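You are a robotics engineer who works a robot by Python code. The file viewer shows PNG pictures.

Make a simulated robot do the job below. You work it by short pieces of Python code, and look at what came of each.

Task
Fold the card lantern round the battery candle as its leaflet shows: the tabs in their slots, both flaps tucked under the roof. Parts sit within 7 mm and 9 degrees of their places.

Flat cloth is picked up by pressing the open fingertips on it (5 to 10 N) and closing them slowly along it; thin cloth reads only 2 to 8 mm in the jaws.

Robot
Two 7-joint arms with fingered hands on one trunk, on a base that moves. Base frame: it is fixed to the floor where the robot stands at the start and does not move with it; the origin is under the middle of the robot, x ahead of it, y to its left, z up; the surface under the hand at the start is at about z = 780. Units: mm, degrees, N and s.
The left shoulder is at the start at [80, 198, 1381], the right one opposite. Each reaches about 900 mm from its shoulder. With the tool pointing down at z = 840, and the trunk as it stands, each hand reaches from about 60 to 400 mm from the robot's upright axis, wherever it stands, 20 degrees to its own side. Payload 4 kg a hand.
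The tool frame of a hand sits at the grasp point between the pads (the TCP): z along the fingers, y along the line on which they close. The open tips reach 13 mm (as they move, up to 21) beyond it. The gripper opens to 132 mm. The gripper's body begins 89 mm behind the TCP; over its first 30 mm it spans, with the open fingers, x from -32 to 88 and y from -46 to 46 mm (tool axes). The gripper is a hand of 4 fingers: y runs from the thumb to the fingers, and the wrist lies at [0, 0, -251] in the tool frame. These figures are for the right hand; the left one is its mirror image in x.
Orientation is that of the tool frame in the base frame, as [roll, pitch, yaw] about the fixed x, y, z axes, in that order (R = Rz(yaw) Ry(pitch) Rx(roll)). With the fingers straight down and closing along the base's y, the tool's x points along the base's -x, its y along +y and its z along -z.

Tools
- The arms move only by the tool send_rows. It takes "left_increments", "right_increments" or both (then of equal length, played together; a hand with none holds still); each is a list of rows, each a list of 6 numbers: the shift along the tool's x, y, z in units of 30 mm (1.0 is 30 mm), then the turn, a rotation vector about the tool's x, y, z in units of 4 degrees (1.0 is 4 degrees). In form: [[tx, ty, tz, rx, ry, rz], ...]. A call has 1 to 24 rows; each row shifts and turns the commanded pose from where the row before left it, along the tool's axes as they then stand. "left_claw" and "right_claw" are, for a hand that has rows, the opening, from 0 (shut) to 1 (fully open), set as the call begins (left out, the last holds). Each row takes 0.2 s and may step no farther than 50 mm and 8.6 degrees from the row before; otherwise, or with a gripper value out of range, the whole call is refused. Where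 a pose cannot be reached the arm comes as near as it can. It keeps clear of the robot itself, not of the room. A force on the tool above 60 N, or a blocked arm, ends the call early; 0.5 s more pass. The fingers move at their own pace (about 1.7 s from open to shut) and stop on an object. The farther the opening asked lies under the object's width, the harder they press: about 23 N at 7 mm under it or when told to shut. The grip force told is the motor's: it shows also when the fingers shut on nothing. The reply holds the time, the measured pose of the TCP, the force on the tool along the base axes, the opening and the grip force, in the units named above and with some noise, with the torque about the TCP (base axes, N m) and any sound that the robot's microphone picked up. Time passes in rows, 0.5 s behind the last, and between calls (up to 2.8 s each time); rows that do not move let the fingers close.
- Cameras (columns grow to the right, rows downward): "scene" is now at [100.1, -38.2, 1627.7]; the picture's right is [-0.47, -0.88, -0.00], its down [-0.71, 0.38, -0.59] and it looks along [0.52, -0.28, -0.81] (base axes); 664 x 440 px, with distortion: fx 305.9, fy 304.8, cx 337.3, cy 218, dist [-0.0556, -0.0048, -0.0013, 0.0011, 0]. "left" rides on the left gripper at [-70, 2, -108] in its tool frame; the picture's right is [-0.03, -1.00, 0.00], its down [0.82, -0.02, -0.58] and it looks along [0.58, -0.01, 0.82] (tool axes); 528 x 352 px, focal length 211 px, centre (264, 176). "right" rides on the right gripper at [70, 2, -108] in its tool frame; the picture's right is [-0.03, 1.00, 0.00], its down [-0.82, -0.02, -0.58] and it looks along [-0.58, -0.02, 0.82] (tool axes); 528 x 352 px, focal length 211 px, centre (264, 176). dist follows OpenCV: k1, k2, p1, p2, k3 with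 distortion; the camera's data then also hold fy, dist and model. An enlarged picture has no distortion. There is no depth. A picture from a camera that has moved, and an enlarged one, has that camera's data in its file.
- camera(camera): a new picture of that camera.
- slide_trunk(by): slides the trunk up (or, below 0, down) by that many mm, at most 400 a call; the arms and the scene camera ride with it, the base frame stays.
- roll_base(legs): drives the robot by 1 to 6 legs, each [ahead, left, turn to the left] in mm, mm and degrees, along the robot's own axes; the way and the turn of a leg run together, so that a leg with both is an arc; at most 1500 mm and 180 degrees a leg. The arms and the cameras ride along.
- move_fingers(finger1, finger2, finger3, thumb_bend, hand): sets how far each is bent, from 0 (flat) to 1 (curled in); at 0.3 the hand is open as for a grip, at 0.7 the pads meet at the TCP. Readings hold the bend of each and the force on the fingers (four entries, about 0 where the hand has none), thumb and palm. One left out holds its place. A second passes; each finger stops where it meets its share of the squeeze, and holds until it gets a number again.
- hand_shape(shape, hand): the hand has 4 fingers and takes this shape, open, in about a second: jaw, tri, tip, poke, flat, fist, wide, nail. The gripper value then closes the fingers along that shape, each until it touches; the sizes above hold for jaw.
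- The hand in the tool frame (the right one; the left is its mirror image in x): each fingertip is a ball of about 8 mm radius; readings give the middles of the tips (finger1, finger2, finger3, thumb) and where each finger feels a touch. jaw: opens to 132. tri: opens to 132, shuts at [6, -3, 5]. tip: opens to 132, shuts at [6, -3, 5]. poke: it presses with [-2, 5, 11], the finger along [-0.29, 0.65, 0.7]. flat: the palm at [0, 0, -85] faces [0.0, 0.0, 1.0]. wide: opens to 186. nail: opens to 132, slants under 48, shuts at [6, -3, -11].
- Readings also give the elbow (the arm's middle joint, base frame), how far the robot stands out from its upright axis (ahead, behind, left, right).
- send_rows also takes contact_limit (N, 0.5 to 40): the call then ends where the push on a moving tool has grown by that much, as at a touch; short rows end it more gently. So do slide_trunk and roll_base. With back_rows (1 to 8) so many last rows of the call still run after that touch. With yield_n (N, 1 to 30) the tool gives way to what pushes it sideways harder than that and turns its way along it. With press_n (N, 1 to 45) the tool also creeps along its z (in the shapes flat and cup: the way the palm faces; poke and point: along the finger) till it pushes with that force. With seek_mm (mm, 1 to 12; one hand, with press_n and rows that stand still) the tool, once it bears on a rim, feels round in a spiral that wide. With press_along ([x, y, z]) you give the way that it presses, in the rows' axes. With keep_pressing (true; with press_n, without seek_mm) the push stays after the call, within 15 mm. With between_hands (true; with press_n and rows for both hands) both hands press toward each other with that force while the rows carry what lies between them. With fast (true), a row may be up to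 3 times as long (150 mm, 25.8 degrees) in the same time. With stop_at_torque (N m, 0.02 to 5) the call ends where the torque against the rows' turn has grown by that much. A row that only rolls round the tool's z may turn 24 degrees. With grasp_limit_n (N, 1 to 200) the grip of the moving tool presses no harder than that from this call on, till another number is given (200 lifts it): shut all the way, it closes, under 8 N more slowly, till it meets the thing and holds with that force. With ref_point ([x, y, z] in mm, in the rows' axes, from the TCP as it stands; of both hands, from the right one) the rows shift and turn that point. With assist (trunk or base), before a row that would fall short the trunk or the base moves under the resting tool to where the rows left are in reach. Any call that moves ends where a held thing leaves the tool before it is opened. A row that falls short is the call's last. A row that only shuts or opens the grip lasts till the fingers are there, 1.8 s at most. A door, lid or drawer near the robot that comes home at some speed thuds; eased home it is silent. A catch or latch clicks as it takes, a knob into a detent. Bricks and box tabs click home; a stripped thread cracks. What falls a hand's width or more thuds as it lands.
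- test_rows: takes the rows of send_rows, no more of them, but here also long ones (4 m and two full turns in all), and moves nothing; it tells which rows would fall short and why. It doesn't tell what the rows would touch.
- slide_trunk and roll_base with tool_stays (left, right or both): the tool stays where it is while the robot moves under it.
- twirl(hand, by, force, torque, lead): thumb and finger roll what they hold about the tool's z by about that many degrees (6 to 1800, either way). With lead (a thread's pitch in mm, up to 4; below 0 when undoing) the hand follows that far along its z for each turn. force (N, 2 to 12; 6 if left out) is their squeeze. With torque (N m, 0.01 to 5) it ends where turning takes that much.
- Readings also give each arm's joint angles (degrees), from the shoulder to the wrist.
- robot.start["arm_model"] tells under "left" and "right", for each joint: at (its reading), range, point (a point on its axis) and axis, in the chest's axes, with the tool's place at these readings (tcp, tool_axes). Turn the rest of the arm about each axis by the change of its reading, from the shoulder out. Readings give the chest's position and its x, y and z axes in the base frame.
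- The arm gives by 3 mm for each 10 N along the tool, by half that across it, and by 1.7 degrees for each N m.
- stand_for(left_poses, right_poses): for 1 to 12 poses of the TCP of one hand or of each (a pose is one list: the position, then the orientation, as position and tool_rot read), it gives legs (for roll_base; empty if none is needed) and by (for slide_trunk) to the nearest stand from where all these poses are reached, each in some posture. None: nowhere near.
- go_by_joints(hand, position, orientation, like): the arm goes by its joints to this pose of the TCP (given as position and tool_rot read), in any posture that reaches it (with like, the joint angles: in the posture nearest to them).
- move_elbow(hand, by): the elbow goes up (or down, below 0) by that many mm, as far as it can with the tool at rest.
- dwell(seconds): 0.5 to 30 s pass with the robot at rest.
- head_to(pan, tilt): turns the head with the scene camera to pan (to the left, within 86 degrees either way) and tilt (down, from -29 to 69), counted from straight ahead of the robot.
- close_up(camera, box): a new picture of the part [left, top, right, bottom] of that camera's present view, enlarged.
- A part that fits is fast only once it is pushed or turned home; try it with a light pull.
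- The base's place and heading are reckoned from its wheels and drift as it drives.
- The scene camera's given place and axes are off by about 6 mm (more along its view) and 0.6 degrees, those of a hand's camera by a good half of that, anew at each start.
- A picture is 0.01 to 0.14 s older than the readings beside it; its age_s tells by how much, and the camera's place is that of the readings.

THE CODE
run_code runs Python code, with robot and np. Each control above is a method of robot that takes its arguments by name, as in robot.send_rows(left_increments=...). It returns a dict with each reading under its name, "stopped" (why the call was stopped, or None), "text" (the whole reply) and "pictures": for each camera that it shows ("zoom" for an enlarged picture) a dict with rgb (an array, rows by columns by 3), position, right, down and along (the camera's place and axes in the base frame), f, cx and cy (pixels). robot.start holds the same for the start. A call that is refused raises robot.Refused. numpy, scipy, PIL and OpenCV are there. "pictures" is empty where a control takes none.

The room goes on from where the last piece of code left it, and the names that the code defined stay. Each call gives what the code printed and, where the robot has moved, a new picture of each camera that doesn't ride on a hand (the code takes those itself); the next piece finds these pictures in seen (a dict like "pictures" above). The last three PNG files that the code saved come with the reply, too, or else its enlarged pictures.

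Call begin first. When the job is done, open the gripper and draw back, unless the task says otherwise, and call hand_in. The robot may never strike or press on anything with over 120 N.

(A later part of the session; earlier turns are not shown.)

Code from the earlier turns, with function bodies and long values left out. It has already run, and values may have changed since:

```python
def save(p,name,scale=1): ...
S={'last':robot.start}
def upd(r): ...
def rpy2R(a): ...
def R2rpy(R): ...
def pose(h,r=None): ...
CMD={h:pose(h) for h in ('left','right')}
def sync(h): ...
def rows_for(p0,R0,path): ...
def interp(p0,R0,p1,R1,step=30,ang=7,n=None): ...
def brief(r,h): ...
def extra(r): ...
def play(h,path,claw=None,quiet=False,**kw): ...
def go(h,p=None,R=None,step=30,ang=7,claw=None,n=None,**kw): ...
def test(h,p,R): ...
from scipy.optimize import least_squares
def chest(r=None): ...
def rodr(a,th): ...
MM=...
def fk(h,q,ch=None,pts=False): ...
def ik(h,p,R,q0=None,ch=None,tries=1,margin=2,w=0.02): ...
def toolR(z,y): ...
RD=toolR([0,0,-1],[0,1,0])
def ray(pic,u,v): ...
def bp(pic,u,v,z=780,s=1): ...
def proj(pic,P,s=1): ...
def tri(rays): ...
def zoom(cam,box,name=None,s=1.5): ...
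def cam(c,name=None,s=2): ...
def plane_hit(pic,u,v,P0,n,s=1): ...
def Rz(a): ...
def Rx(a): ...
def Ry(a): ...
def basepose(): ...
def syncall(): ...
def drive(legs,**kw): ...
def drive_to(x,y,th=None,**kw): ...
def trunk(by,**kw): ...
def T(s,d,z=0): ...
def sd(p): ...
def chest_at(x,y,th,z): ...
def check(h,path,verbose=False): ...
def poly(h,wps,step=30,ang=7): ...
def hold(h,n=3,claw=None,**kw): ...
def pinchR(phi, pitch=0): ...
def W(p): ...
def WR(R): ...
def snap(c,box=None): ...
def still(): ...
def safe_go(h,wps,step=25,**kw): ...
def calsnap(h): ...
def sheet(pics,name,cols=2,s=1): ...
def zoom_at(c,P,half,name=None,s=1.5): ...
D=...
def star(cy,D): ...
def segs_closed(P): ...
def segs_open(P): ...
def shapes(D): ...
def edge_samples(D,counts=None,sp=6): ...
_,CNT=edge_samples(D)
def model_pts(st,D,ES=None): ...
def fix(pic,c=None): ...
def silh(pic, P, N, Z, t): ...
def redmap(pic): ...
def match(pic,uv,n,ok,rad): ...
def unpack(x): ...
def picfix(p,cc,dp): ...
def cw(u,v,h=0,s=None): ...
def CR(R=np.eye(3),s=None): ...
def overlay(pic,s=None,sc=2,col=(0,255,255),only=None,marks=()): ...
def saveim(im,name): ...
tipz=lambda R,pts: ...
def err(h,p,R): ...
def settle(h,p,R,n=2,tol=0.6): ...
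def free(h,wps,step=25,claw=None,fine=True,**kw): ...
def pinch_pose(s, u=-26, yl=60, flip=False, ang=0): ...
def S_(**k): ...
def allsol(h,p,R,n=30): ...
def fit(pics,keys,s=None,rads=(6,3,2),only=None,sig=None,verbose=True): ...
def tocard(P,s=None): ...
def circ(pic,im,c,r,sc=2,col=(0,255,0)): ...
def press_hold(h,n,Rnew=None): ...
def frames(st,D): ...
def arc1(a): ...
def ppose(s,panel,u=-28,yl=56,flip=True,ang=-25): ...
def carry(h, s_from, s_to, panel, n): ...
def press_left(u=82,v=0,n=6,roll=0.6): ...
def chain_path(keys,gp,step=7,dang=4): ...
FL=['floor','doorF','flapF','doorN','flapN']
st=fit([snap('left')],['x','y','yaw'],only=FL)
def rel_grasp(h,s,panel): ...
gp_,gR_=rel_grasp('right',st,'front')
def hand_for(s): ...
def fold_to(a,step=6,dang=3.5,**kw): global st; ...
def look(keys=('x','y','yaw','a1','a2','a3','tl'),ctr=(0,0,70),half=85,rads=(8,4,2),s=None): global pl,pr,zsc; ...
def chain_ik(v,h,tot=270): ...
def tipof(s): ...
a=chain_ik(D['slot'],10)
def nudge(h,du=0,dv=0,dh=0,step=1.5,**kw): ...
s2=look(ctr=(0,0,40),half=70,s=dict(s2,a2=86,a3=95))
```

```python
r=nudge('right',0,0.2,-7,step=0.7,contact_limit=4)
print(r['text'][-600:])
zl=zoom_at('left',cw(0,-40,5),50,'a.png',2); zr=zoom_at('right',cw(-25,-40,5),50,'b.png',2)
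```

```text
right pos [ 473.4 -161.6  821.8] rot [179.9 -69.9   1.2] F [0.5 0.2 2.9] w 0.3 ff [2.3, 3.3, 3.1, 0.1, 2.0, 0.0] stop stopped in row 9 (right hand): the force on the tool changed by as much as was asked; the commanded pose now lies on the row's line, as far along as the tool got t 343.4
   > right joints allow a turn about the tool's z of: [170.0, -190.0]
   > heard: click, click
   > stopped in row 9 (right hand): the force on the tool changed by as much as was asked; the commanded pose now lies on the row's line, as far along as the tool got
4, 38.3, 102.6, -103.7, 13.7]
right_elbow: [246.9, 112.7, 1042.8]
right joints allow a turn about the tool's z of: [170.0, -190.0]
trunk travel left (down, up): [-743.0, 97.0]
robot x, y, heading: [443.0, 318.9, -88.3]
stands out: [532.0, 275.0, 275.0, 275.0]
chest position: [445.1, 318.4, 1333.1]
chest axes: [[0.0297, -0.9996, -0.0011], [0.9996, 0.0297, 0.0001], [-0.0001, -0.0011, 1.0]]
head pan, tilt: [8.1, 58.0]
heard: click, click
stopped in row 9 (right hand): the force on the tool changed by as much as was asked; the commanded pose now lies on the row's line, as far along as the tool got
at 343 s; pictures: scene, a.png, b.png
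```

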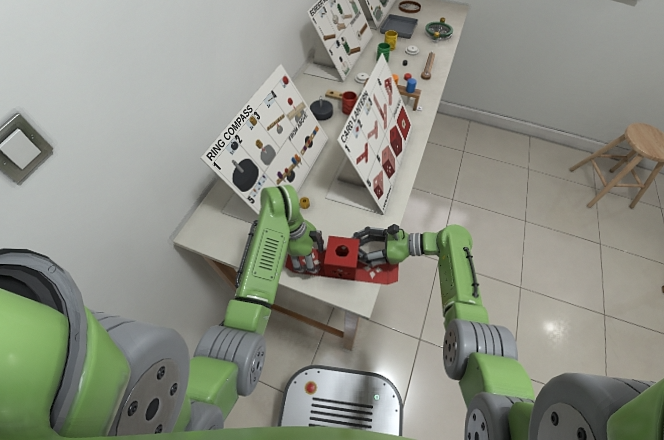

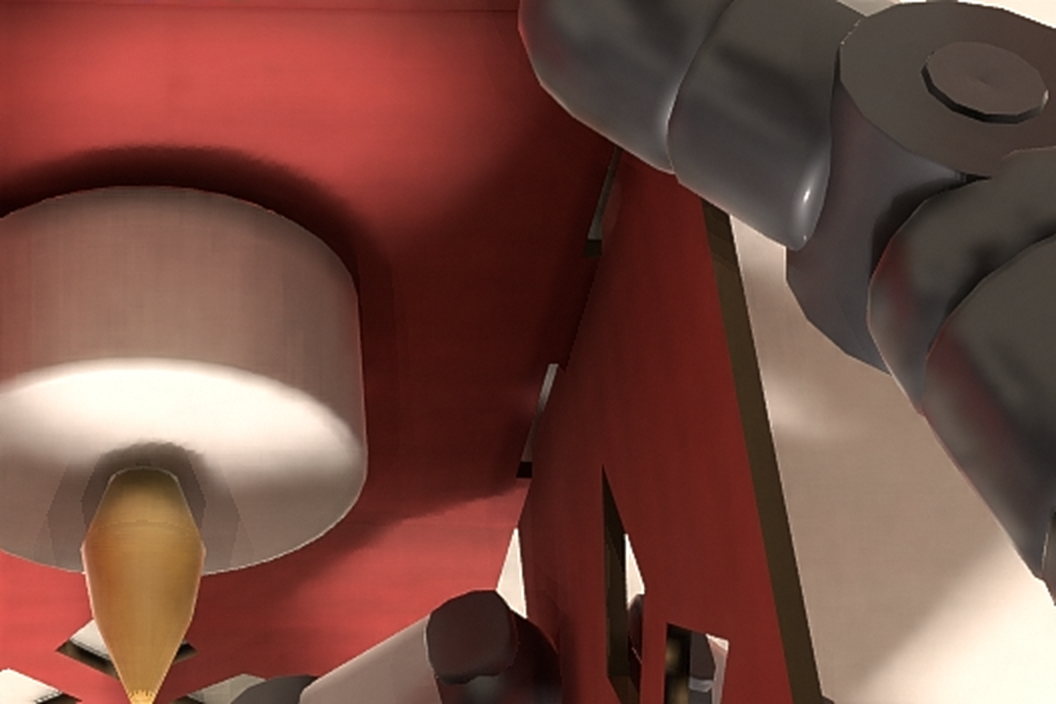

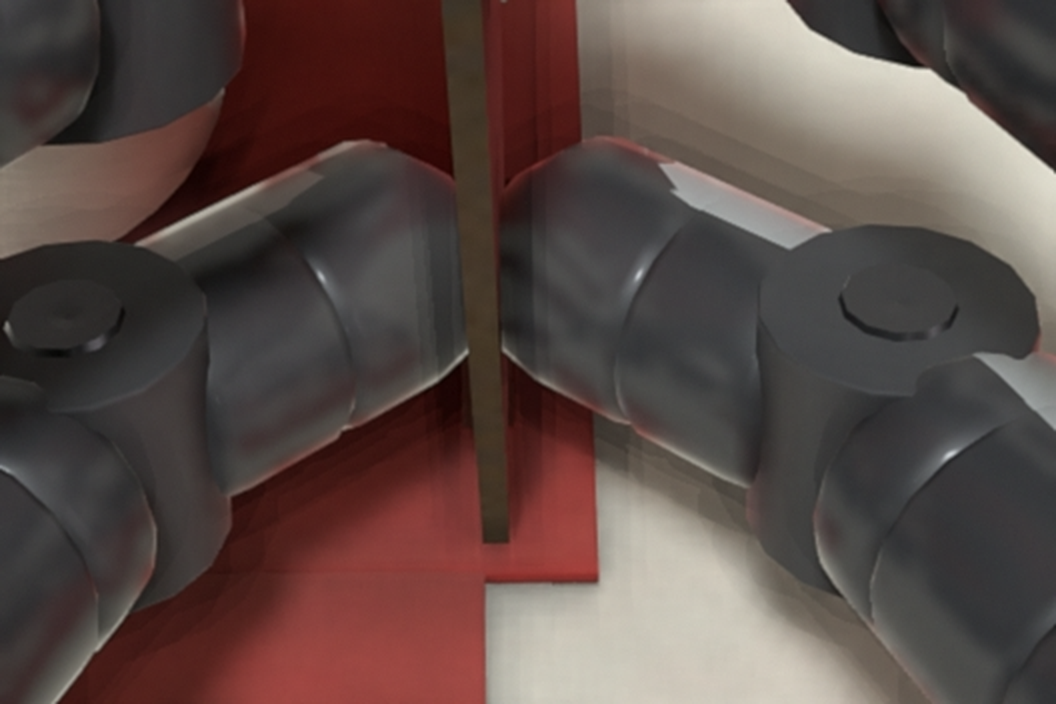

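```python
r=hold('right',4,claw=0.1)
p,R=CMD['right']; r=go('right',p-R[:,2]*20,step=5); r=go('right',p-R[:,2]*75,step=15)
st.update(a1=90,a2=90,a3=90,tl=0)
s2=look(ctr=(0,0,40),half=75,keys=('x','y','yaw','a1','a2','a3')); print('tip',tipof(s2))
```

```text
right pos [ 473.7 -162.1  823.6] rot [180.  -69.8   1.1] F [-0.2 -0.1 -0.3] w 13.3 ff [0.0, 0.0, 0.0, 0.1, 0.0, 0.1] stop None t 345.3
   > right joints allow a turn about the tool's z of: [170.0, -190.0]
right pos [ 455.3 -162.4  829.3] rot [180.  -69.8   1.1] F [ 0.2  1.  -0.5] w 13.3 ff [0.0, 0.1, 0.0, 0.0, 0.0, 0.0] stop None t 346.6
   > right joints allow a turn about the tool's z of: [170.0, -190.0]
right pos [ 403.4 -164.3  850.2] rot [180.  -69.8   1.1] F [-0.2 -1.  -0.7] w 13.3 ff [0.0, 0.1, 0.0, 0.1, 0.1, 0.0] stop None t 347.9
   > right joints allow a turn about the tool's z of: [160.0, -200.0]
fit {'x': 504.0, 'y': -121.5, 'yaw': 1.3, 'a1': 90.5, 'a2': 86.7, 'a3': 95.5} n [{'floor': 1, 'wall': 24, 'roof': 1, 'front': 25, 'doorF': 37, 'flapF': 8, 'doorN': 40, 'flapN': 14}, {'floor': 20, 'wall': 23, 'roof': 18, 'front': 6, 'doorF': 17, 'doorN': 23, 'flapN': 6}, {'floor': 4, 'roof': 17, 'front': 28, 'doorF': 25, 'flapF': 10, 'doorN': 47, 'flapN': 10}] rms 0.82
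tip [  0.   -38.65   3.2 ]
at 348 s; pictures: scene, a.png, b.png, c.png
```

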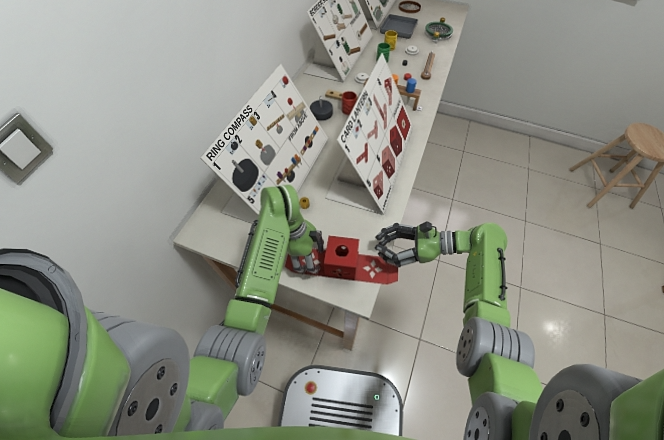

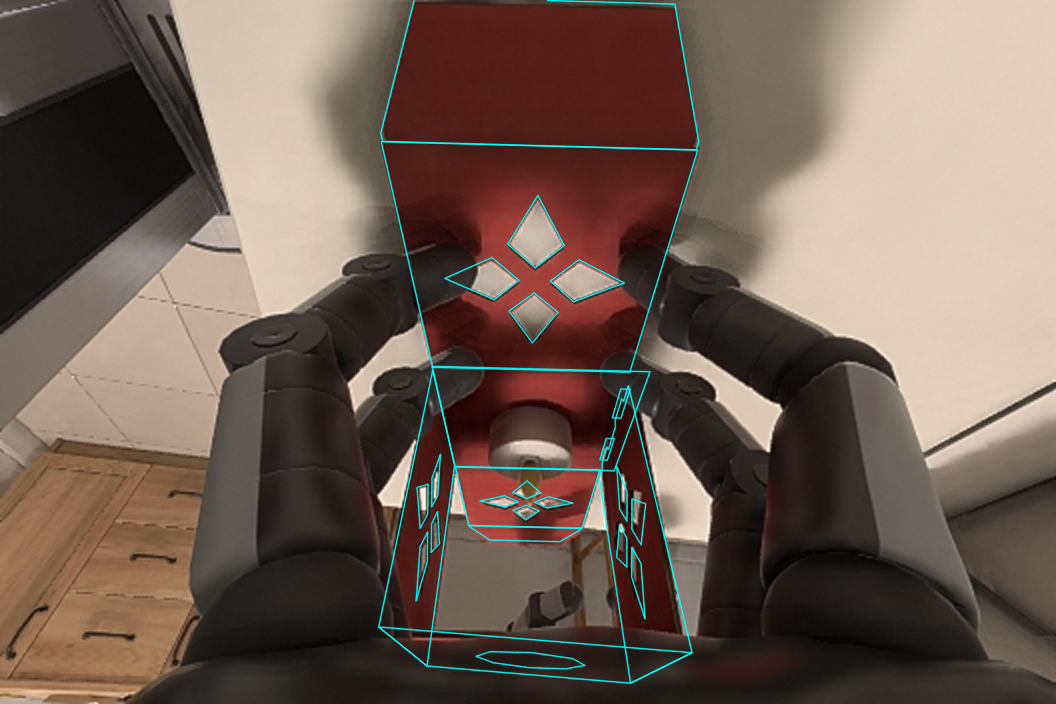

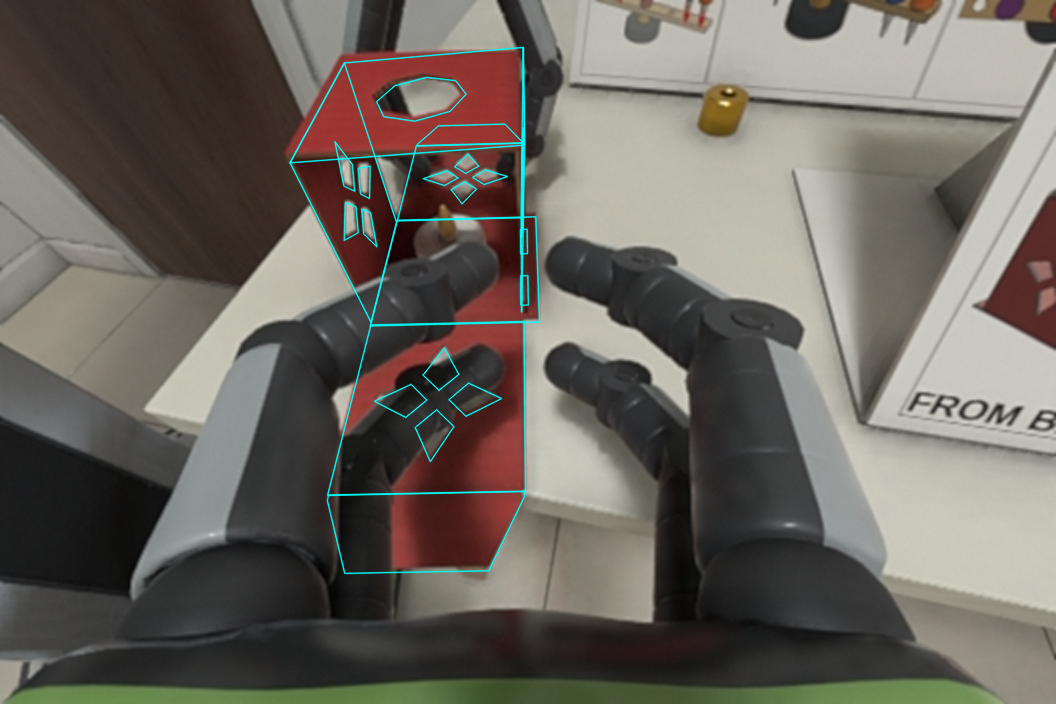

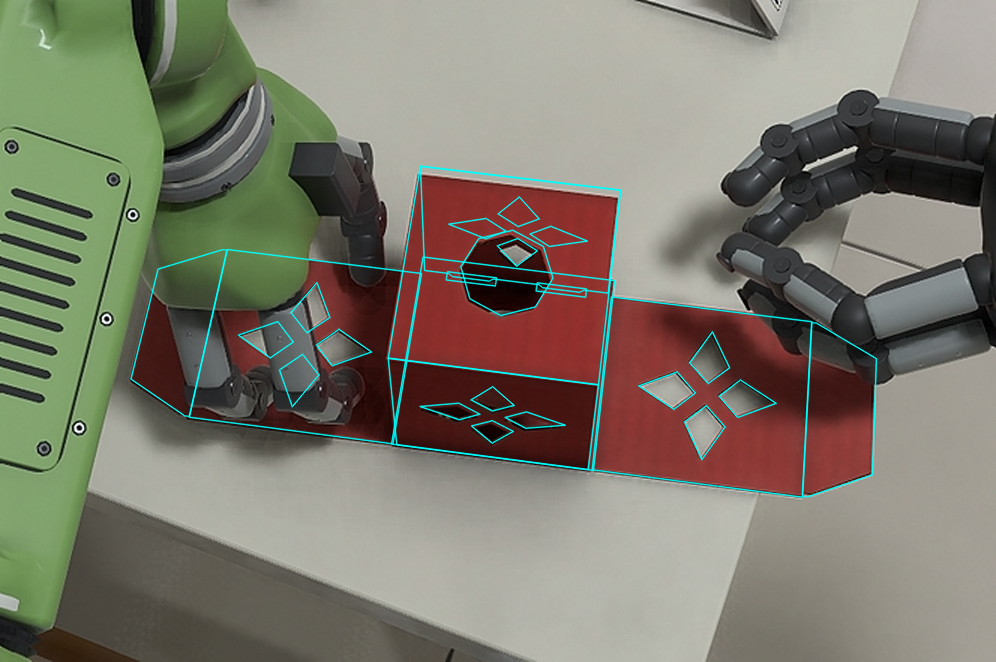

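```python
st.update({k:s2[k] for k in ('x','y','yaw')})
zl=zoom_at('left',cw(0,-40,5),50,'a.png',2)
sync('left'); go('left',CMD['left'][0]+[0,0,20],step=7,quiet=True)
RLv=CR(Ry(35)@RD)
free('left',[(cw(115,0,50),RLv)],claw=0.8,fine=False)
sync('right'); free('right',[(cw(-115,0,55),CMD['right'][1])],claw=0.8,fine=False)
still()
T2=[snap('left'),snap('right'),zoom_at('scene',cw(0,0,40),75),zoom_at('left',cw(40,0,45),130),zoom_at('right',cw(-40,0,45),130)]
st=fit(T2,['x','y','yaw'],only=FL)
saveim(overlay(T2[3]),'b.png'); saveim(overlay(T2[4]),'c.png')
```

```text
fit {'x': 505.2, 'y': -121.9, 'yaw': 1.3} n [{'floor': 8, 'doorF': 50, 'flapF': 16, 'doorN': 26, 'flapN': 14}, {'floor': 10, 'doorF': 37, 'flapF': 16, 'doorN': 52, 'flapN': 16}, {'floor': 3, 'doorF': 46, 'flapF': 7, 'doorN': 48, 'flapN': 11}, {'floor': 5, 'doorF': 44, 'doorN': 34, 'flapN': 14}, {'floor': 8, 'doorF': 51, 'flapF': 16, 'doorN': 37}] rms 0.59
at 352 s; pictures: scene, a.png, b.png, c.png
```

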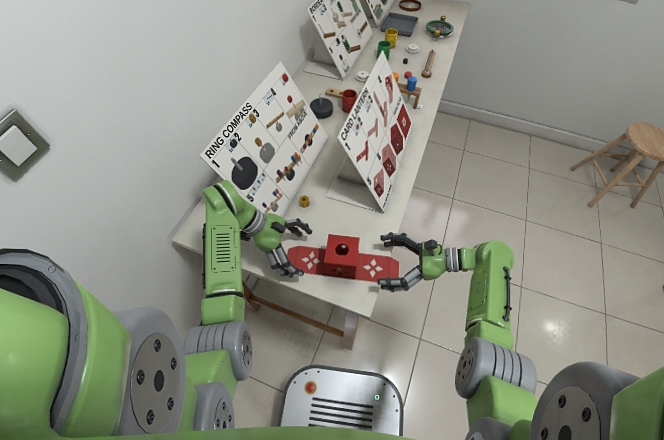

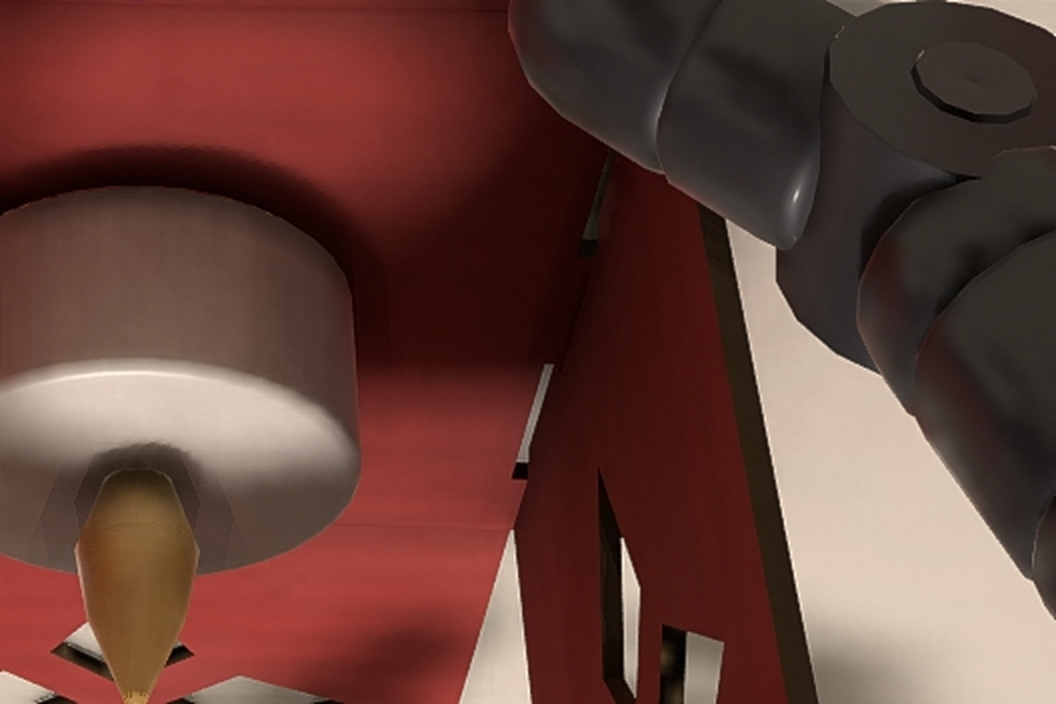

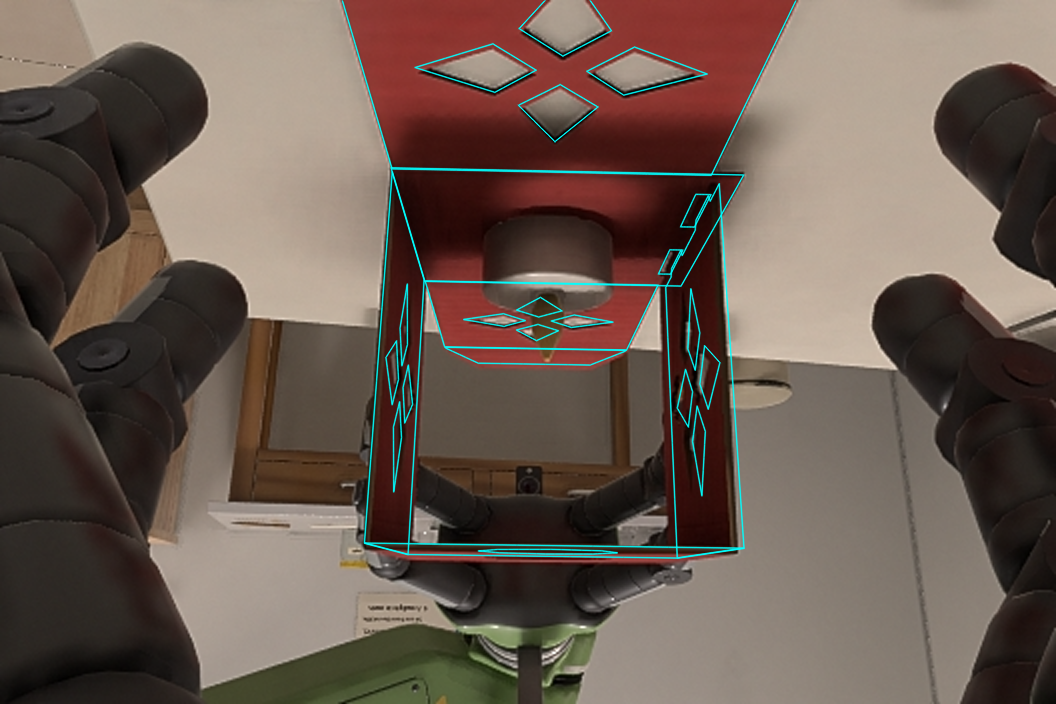

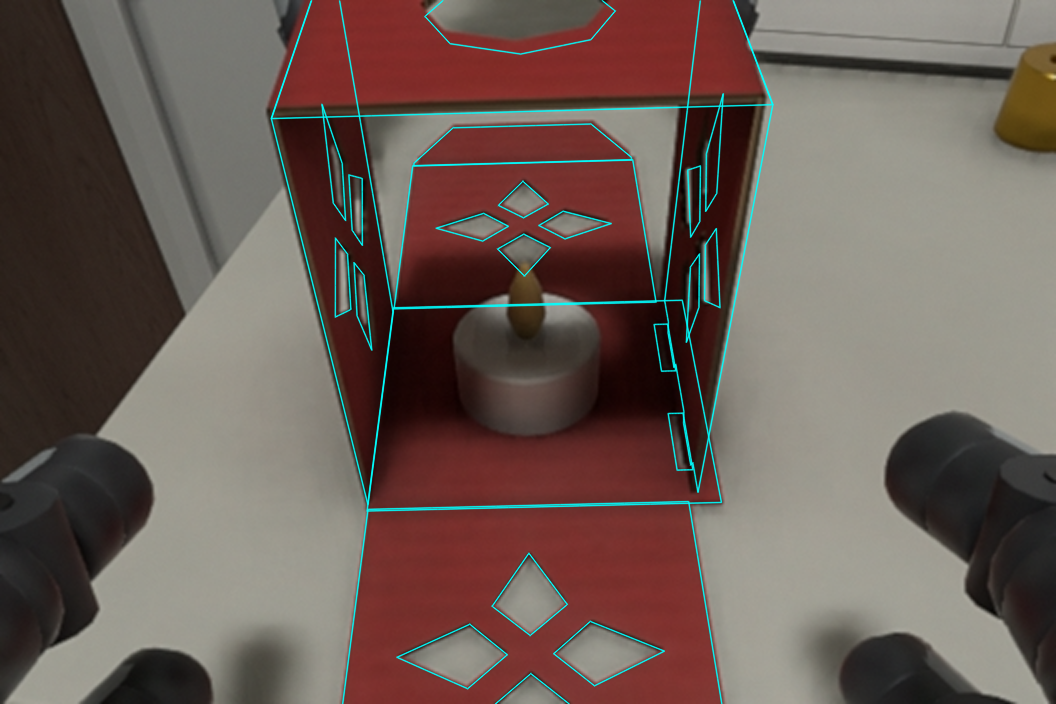

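```python
def fitD(pics,skeys,dkeys,s=None,rads=(4,2,2)):
    s=dict(s or st); d=dict(D); Q=[fix(p) for p in pics]
    for q in Q: redmap(q)
    x=np.r_[[s[k] for k in skeys],[d[k] for k in dkeys],np.zeros(3*len(pics))]; x0=x.copy(); n1=len(skeys); n2=n1+len(dkeys)
    sg=np.r_[np.full(n1,3.),np.full(len(dkeys),2.),np.full(3*len(pics),0.2)]
    def un(x): return dict(s,**dict(zip(skeys,x[:n1]))),dict(d,**dict(zip(dkeys,x[n1:n2]))),x[n2:].reshape(-1,3)
    def adj(q,e):
        q2=fix(q,np.r_[0,0,0,e]); return q2
    for rad in rads:
        s1,d1,E=un(x); P,N,Z,names=model_pts(s1,d1); M=[]
        for q,e in zip(Q,E):
            uv,n,ok=silh(adj(q,e),P,N,Z,d1['t']); c=max(1,q['f']/300); tgt,good=match(q,uv,n,ok,rad*c); M.append((tgt[good],n[good],good,c))
        def res(x):
            s1,d1,E=un(x); P,N,Z,_=model_pts(s1,d1); out=[]
            for q,e,(tgt,n,good,c) in zip(Q,E,M):
                uv,_,_=silh(adj(q,e),P[good],N[good],Z[good],d1['t']); r=np.sum((uv-tgt)*n,1)/c/0.5; out.append(np.sign(r)*np.sqrt(np.log1p(r*r)))
            return np.concatenate(out+[(x-x0)/sg])
        sol=least_squares(res,x,max_nfev=15); x=sol.x
    s1,d1,E=un(x); print({k:round(float(s1[k]),2) for k in skeys},{k:round(float(d1[k]),2) for k in dkeys},np.sqrt(np.mean(sol.fun**2))); return s1,d1
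st.update(a1=90,a2=90,a3=90)
s1,d1=fitD(T2,['x','y','z','yaw','a1','a2','a3'],['H1','L2','v1','ks','ks3','hw'])
s1,d1=fitD(T2,['x','y','z','yaw'],['H1','L2','v1','ks','ks3','hw'])
tabL=[bp(fix(T2[2]),0,0,780)]
zt_=zoom_at('scene',cw(0,20,0),130,'a.png',1.5)
```

```text
{'x': 505.0, 'y': -121.8, 'z': 779.87, 'yaw': 1.29, 'a1': 89.99, 'a2': 89.91, 'a3': 89.36} {'H1': 89.96, 'L2': 79.5, 'v1': 39.79, 'ks': 44.92, 'ks3': 45.13, 'hw': 39.71} 0.570266737117364
{'x': 504.97, 'y': -121.53, 'z': 779.85, 'yaw': 1.27} {'H1': 90.05, 'L2': 80.2, 'v1': 39.74, 'ks': 45.0, 'ks3': 45.09, 'hw': 39.7} 0.5751720756560176
at 352 s; pictures: a.png
```

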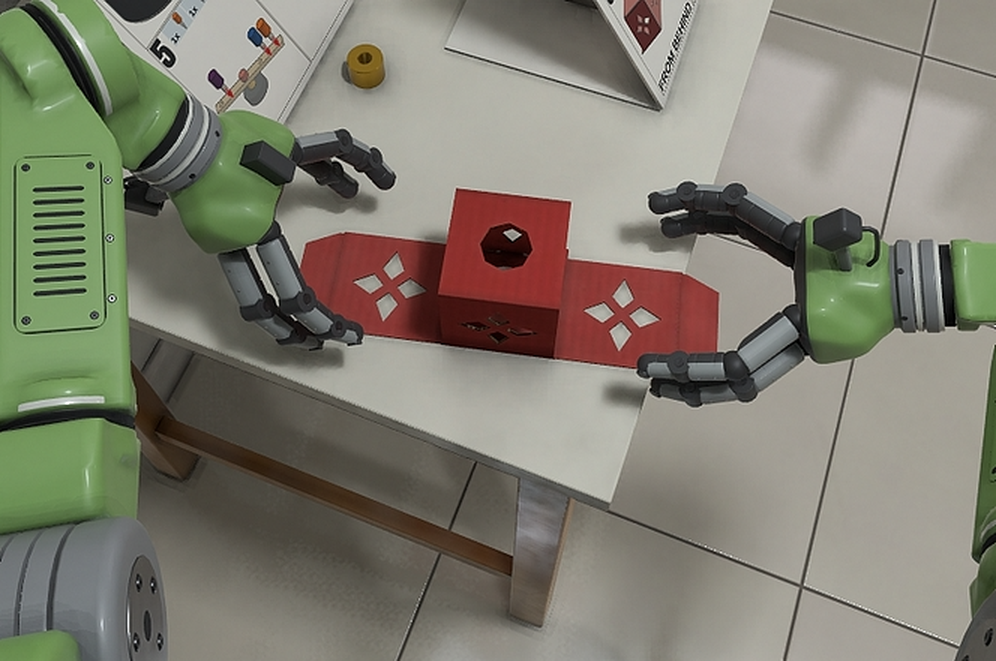

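```python
D.update(H1=90.,L2=80.,v1=39.9,ks=45.,ks3=45.,hw=39.9,H3=89.,tab=1.7,dh=41.7,Hd=87.7,kd=45.2,fl=28.2); ES0=edge_samples(D,CNT)[0]
st.update(x=505.,y=-121.6,yaw=1.3,z=780.0)
print(S['last']['left_joint angles'],S['last']['right_joint angles'],S['last']['chest position'])
def side_pose(side,s,uh,pitch,camv=+1,v=0,h='left'):
    # TCP pose; uh is the middle between the tip centres in the (outward, height) plane; camera towards camv*v
    o=np.array([side,0,0.]); up=np.array([0,0,1.]); c,sn=np.cos(np.radians(pitch)),np.sin(np.radians(pitch))
    z=-o*c-up*sn; x=np.array([0,camv,0.])*(-1 if h=='left' else 1); R=np.c_[x,np.cross(z,x),z]
    p=o*uh[0]+up*uh[1]+[0,v,0]-5*z
    return cw(*p,s=s),CR(R,s)
sF=S_(x=500,y=-55,yaw=20)
for by in (0,80):
  c,C=chest(); ch=(c+[0,by,0],C); print('base back',by)
  for camv in (1,-1):
    for lab,uh,pt in (('scoop',(135,14),40),('up',(35,115),40),('S2a',(110,85),5),('S2b',(58,85),32)):
        p,R=side_pose(1,sF,uh,pt,camv); rs=np.random.RandomState(1); out=[]
        for k in range(10):
            q,e=ik('left',p,R,rs.uniform(MM['left']['rng'][:,0],MM['left']['rng'][:,1]),ch,w=0.005)
            if e<0.5 and not any(np.abs(q-o)[[0,4,5,6]].max()<30 for o in out): out.append(q)
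        print(camv,lab,[o.round(0) for o in out])
```

```text
[16.8, -12.8, 39.8, 71.3, 164.1, 135.5, -60.3] [16.5, -11.9, 46.5, 38.6, 107.8, -121.9, 20.5] [446.2, 315.7, 1325.2]
base back 0
1 scoop [array([  40.,  -24.,   16.,   97.,   97., -134.,  -55.])]
1 up [array([  16.,  -29.,   20.,  116.,   93., -123.,  -33.])]
1 S2a [array([  47.,  -18.,   15.,   79.,  145., -157.,  -41.])]
1 S2b [array([  27.,  -28.,   18.,  106.,  102., -125.,  -46.]), array([  27.,  -50.,   58.,   78., -162.,  117.,   43.])]
-1 scoop [array([  40.,  -37.,   41.,   80.,   93., -128.,  117.])]
-1 up [array([  16.,  -44.,   46.,   99.,   89., -117.,  139.])]
-1 S2a [array([  47.,  -33.,   49.,   52.,  137., -152.,  127.])]
-1 S2b [array([  27.,  -41.,   42.,   91.,   99., -121.,  128.]), array([  27.,  -64.,   86.,   54., -158.,  109., -141.])]
base back 80
1 scoop [array([  30.,  -13.,   16.,   87.,   92., -123.,  -55.]), array([  30.,  -39.,   89.,   16., -162.,  100.,   34.])]
1 up [array([  11.,  -16.,   22.,  102.,   90., -119.,  -32.]), array([  11.,  -48.,   83.,   54., -162.,  102.,   63.])]
1 S2a [array([  36.,   -7.,   13.,   70.,  130., -134.,  -56.]), array([  36.,    2.,   -6.,   82., -149.,  135.,   26.])]
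1 S2b [array([  20.,  -16.,   19.,   95.,   97., -117.,  -45.]), array([  20.,  -33.,   53.,   70., -158.,  111.,   53.])]
-1 scoop [array([  30.,  -23.,   37.,   72.,   89., -119.,  119.]), array([  30.,  -38.,   93.,    9., -161.,   98., -147.])]
-1 up [array([  11.,  -29.,   47.,   85.,   87., -114.,  141.]), array([  11.,  -52.,   93.,   44., -160.,   99., -119.])]
-1 S2a [array([  36.,  -15.,   32.,   56.,  129., -133.,  120.]), array([  36.,  -23.,   63.,   21., -150.,  129., -167.])]
-1 S2b [array([  20.,  -27.,   41.,   79.,   95., -114.,  129.]), array([  20.,  -47.,   93.,   28., -152.,  100., -135.])]
at 352 s; pictures: none, as the robot has not moved
```

```python
free('left',[(pose('left')[0]+[0,0,110],None)],claw=0.3,fine=False)
free('right',[(pose('right')[0]+[-20,0,90],None)],fine=False)
drive([[-330,0,0]])
pT,RT=side_pose(1,sF,(170,150),40,1); pT=pT+[0,250,0]
qT,e=ik('left',pT,RT,[30,-15,25,88,95,-122,-45]); print(qT,e)
qn=np.array(S['last']['left_joint angles'])
for f in np.linspace(0,1,9):
    p,R,P=fk('left',qn+(qT-qn)*f,None,True); print(p.round(0),R[:,2].round(2),'wrist',P[5].round(0),'elbow',P[3].round(0))
print(pose('right')[0])
```

```text
base [436.3 650.7 -88.4] None [514.0, 275.0, 368.0, 378.0]
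[  37.76  -28.93   55.07   80.11  117.92 -153.84  -24.24] 0.02007323026519274
[611. 212. 941.] [-0.57 -0.01 -0.82] wrist [ 755.  216. 1147.] elbow [ 662.  497. 1065.]
[770. 169. 895.] [ 0.   -0.23 -0.97] wrist [ 770.  227. 1140.] elbow [ 663.  505. 1062.]
[911. 120. 952.] [ 0.51 -0.47 -0.72] wrist [ 783.  239. 1133.] elbow [ 664.  512. 1059.]
[ 973.   80. 1074.] [ 0.7  -0.68 -0.21] wrist [ 795.  251. 1126.] elbow [ 663.  520. 1056.]
[ 933.   59. 1192.] [ 0.5  -0.82  0.29] wrist [ 807.  264. 1119.] elbow [ 663.  527. 1053.]
[ 819.   61. 1241.] [ 0.01 -0.86  0.51] wrist [ 818.  277. 1113.] elbow [ 661.  534. 1051.]
[ 697.   95. 1193.] [-0.52 -0.78  0.34] wrist [ 828.  291. 1107.] elbow [ 659.  541. 1048.]
[ 633.  162. 1070.] [-0.81 -0.57 -0.12] wrist [ 837.  306. 1101.] elbow [ 656.  548. 1046.]
[663. 254. 933.] [-0.72 -0.26 -0.64] wrist [ 844.  320. 1095.] elbow [ 652.  555. 1044.]
[360.5 207.2 923.4]
at 358 s; pictures: scene
```

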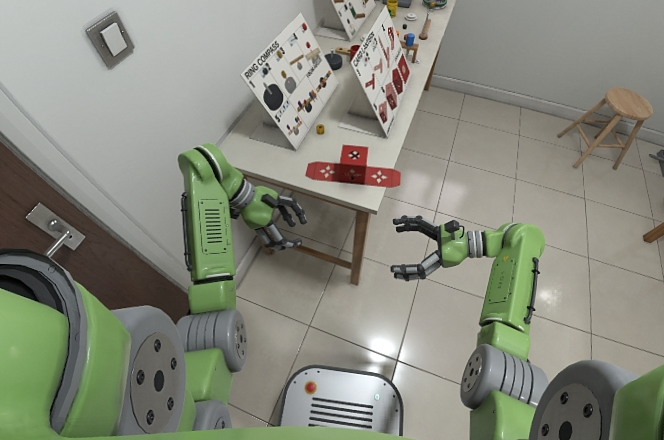

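```python
def hop(h,q):
    p,R=fk(h,q)
    r=upd(robot.go_by_joints(hand=h,position=[float(x) for x in p],orientation=[float(x) for x in R2rpy(R)],like=[float(x) for x in q])); syncall()
    print(np.array(r[h+'_position']),np.array(r[h+'_joint angles']),r['stopped'],r[h+'_force']); extra(r); return r
qe=np.array([14,-15,40,72,100,-115,-40.])
for f in (0.2,0.4,0.6,0.8,1.0):
    q=qn+(qe-qn)*f; print(fk('left',q)[0].round(0),q.round(0))
    r=hop('left',q)
    if r['stopped'] or np.abs(np.array(r['left_joint angles'])-q)[[0,4,5,6]].max()>25: print('off plan'); break
```

```text
[818. 141. 891.] [ 16. -19.  57.  71. 137. 106. -66.]
[818.8 141.4 891.2] [ 16.8 -17.4  52.7  74.4 136.8 107.2 -67.3] None [-0.5, 0.4, 0.3]
[ 915.   43. 1022.] [ 16. -18.  53.  71. 128.  51. -60.]
[ 916.7   43.7 1021.9] [ 16.  -16.2  48.5  73.7 128.   51.2 -60.1] None [-0.4, 0.5, -0.2]
[ 799.  -24. 1151.] [ 15. -17.  48.  71. 118.  -4. -53.]
[ 800.1  -25.6 1150.6] [ 15.2 -17.5  49.2  70.7 123.9  -4.2 -58.7] None [-0.3, 0.6, 0.0]
[ 594.   13. 1104.] [ 15. -16.  44.  72. 109. -60. -47.]
[ 593.5   14.7 1102.8] [ 14.6 -17.4  46.5  71.  109.  -59.4 -46.3] None [-0.8, 0.3, 0.6]
[521. 162. 921.] [  14.  -15.   40.   72.  100. -115.  -40.]
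[521.9 162.2 920.5] [  14.6  -18.2   46.3   68.1  100.2 -114.8  -41.1] None [0.0, 0.0, -0.1]
at 366 s; pictures: scene
```

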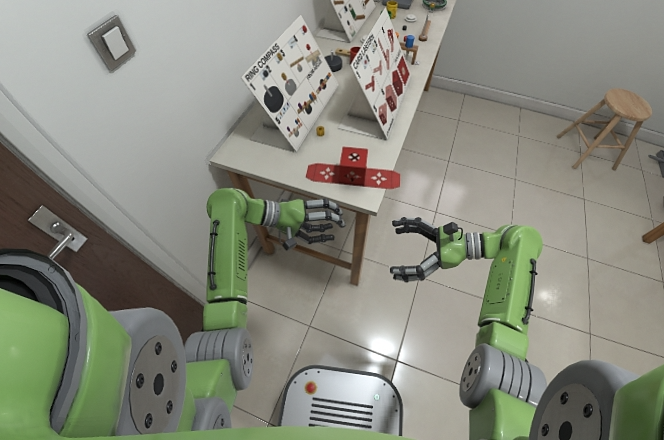

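```python
pT,RT=side_pose(1,S_(yaw=10),(170,150),35,1)
free('left',[([690,215,925],RT)],fine=False); print(S['last']['left_joint angles'])
drive([[255,0,0]])
still()
zsc=zoom_at('scene',cw(0,0,40),85); pr=snap('right'); pl=snap('left')
s2=fit([zsc],['x','y','yaw'],rads=(12,6,3)); s2=fit([zsc,pr,pl],['x','y','yaw'],s2,rads=(4,2))
saveim(overlay(pl,s2),'a.png'); saveim(overlay(pr,s2),'b.png'); saveim(overlay(zsc,s2,1.5),'c.png')
```

```text
[37.1, -13.9, 58.7, 50.9, 121.8, -157.8, -34.0]
base [438.7 395.5 -88.7] None [515.0, 275.0, 500.0, 378.0]
fit {'x': 504.2, 'y': -121.1, 'yaw': 1.4} n [{'floor': 4, 'roof': 22, 'front': 38, 'doorF': 51, 'flapF': 16, 'doorN': 52, 'flapN': 16}] rms 0.49
fit {'x': 504.4, 'y': -121.3, 'yaw': 1.3} n [{'floor': 3, 'roof': 21, 'front': 33, 'doorF': 51, 'flapF': 16, 'doorN': 52, 'flapN': 16}, {'floor': 6, 'wall': 10, 'roof': 24, 'front': 17, 'doorF': 17, 'flapF': 6, 'doorN': 38, 'flapN': 16}, {'floor': 4, 'wall': 9, 'roof': 21, 'front': 31, 'doorF': 47, 'flapF': 5, 'doorN': 24, 'flapN': 9}] rms 0.64
at 372 s; pictures: scene, a.png, b.png, c.png
```

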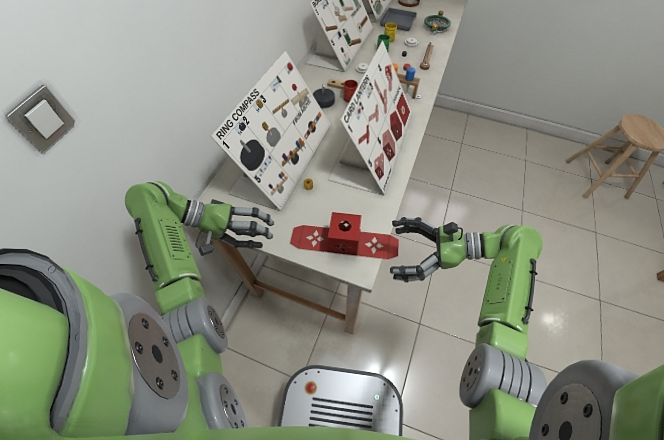

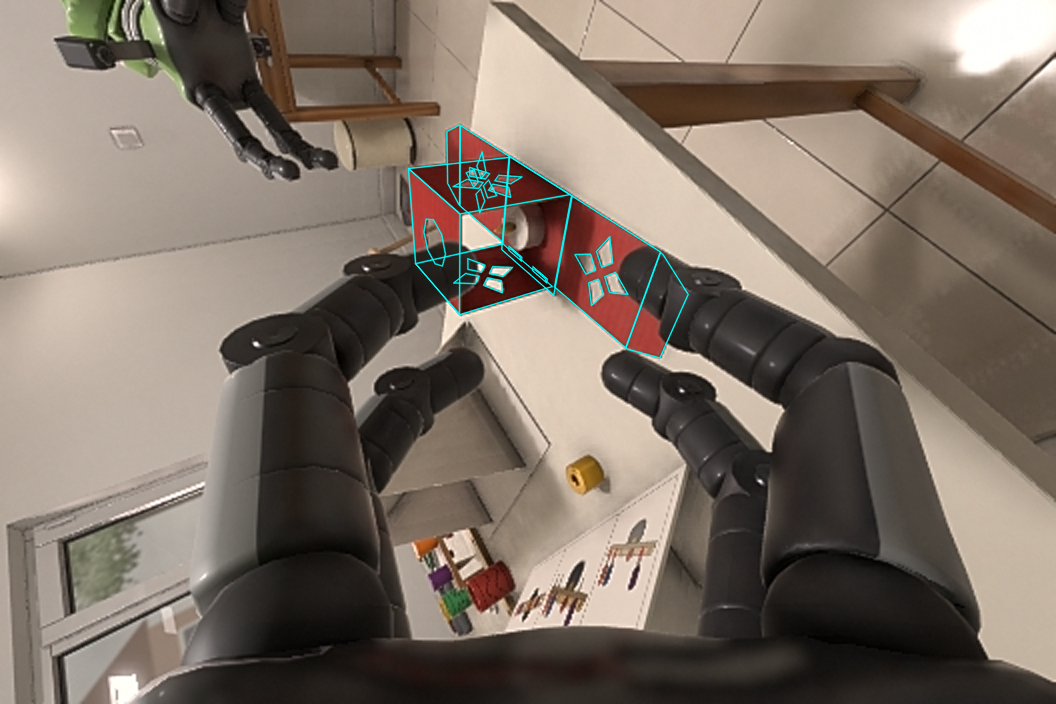

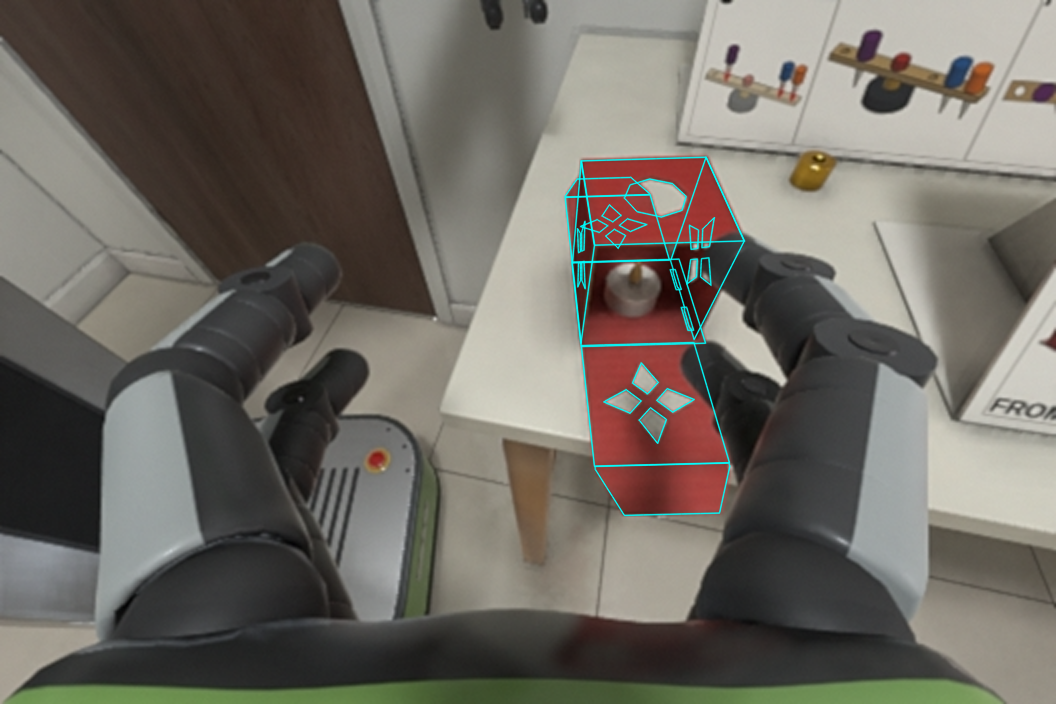

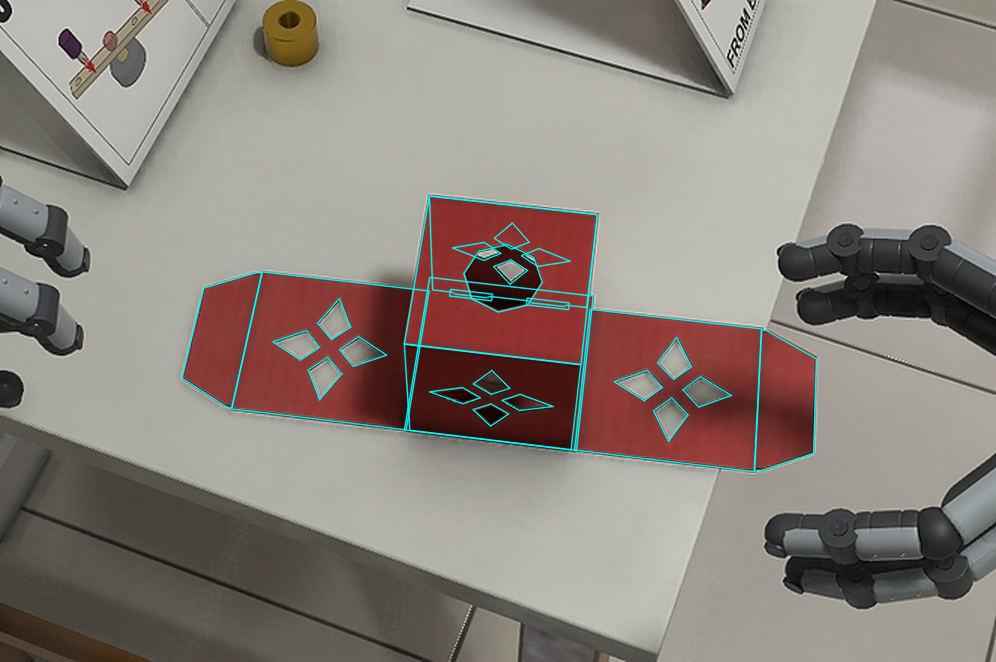

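```python
st=s2
q=fix(zsc); TC=bp(q,660,654,779.2,1.5); TL=bp(q,0,412,779.2,1.5); TF=bp(q,870,0,779.2,1.5); print(TC,TL,TF)
eL=(TL-TC)/np.linalg.norm(TL-TC); nL=np.array([-eL[1],eL[0],0]); eF=(TF-TC)/np.linalg.norm(TF-TC); nF=np.array([eF[1],-eF[0],0]); print(nL,nF)
outL=lambda p:float((p-TC)@nL); outF=lambda p:float((p-TC)@nF)
for sF in (S_(x=500,y=-55,yaw=20),S_(x=500,y=-58,yaw=25)):
    print('centre',outL(cw(0,0,0,sF)),'ball',outL(cw(148,-18,0,sF)),'corner',outL(cw(42,40,0,sF)),'near flap',outF(cw(-148,-18,0,sF)))
def grip_pose(side,s,h,pitch=35,uh=(21,66)):
    o=np.array([side,0,0.]); up=np.array([0,0,1.]); c,sn=np.cos(np.radians(pitch)),np.sin(np.radians(pitch))
    z=-o*c-up*sn; x=(up*c-o*sn)*(-1 if h=='left' else 1); R=np.c_[x,np.cross(z,x),z]
    return cw(*(o*uh[0]+up*uh[1]-5*z),s=s),CR(R,s)
pg,Rg=grip_pose(-1,st,'right')
print(ik('right',pg,Rg),ik('right',*grip_pose(-1,sF,'right')),S['last']['chest position'])
```

```text
[410.12  12.94 779.2 ] [745.95 -59.57 779.2 ] [ 328.14 -388.95  779.2 ]
[0.21 0.98 0.  ] [-0.98  0.2   0.  ]
centre -47.440247821845595 ball 16.155271425392268 corner 8.784198115867046 near flap 15.090638603779539
centre -50.37267730764197 ball 24.73349879081268 corner 6.879019701037757 near flap 5.964442961218945
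(array([  -1.95,   -0.88,   44.47,   38.67,   86.74, -100.96,   26.06]), np.float64(0.008555121383578827)) (array([  -3.85,    8.55,   38.54,   33.11,   95.15, -124.44,   23.93]), np.float64(0.01280228008454812)) [441.6, 392.1, 1334.4]
at 372 s; pictures: none, as the robot has not moved
```

```python
free('right',[(pg-Rg[:,2]*90,Rg),(pg-Rg[:,2]*45,Rg)],claw=0.8,fine=False)
free('right',[(pg,Rg)],step=10)
r=hold('right',7,claw=0.5,grasp_limit_n=2.5); print(r['right_fingertips'])
pl=snap('left'); zsc=zoom_at('scene',cw(0,0,40),85); s2=fit([pl,zsc],['x','y','yaw','a1','a2','a3'],rads=(4,2))
saveim(overlay(zsc,s2,1.5),'c.png'); save(snap('right'),'b.png',2)
```

```text
right at [ 478.6 -122.2  848.1] err [0.68 0.29 0.77] [ 0.04  0.6  -0.21]
right pos [ 478.8 -122.3  848.3] rot [179.8 -55.6   1.6] F [ 0.3 -1.1  0. ] w 80.2 ff [1.3, 2.1, 3.3, 0.0, 0.1, 0.0] stop stopped in row 3 (right hand): the held thing left the tool; the commanded pose is now the measured one t 378.3
   > right joints allow a turn about the tool's z of: [160.0, -200.0]
   > stopped in row 3 (right hand): the held thing left the tool; the commanded pose is now the measured one
[[17.9, 46.9, 4.9], [-17.8, 47.0, 4.6], [-17.9, -47.7, 4.3], [18.0, -51.7, 5.1]]
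fit {'x': 504.3, 'y': -120.4, 'yaw': 1.4, 'a1': 89.9, 'a2': 90.7, 'a3': 88.9} n [{'floor': 3, 'wall': 5, 'roof': 22, 'front': 30, 'doorF': 47, 'flapF': 5, 'doorN': 23, 'flapN': 2}, {'floor': 3, 'wall': 2, 'roof': 18, 'front': 28, 'doorF': 51, 'flapF': 16, 'doorN': 20, 'flapN': 13}] rms 0.59
at 381 s; pictures: scene, c.png, b.png
```

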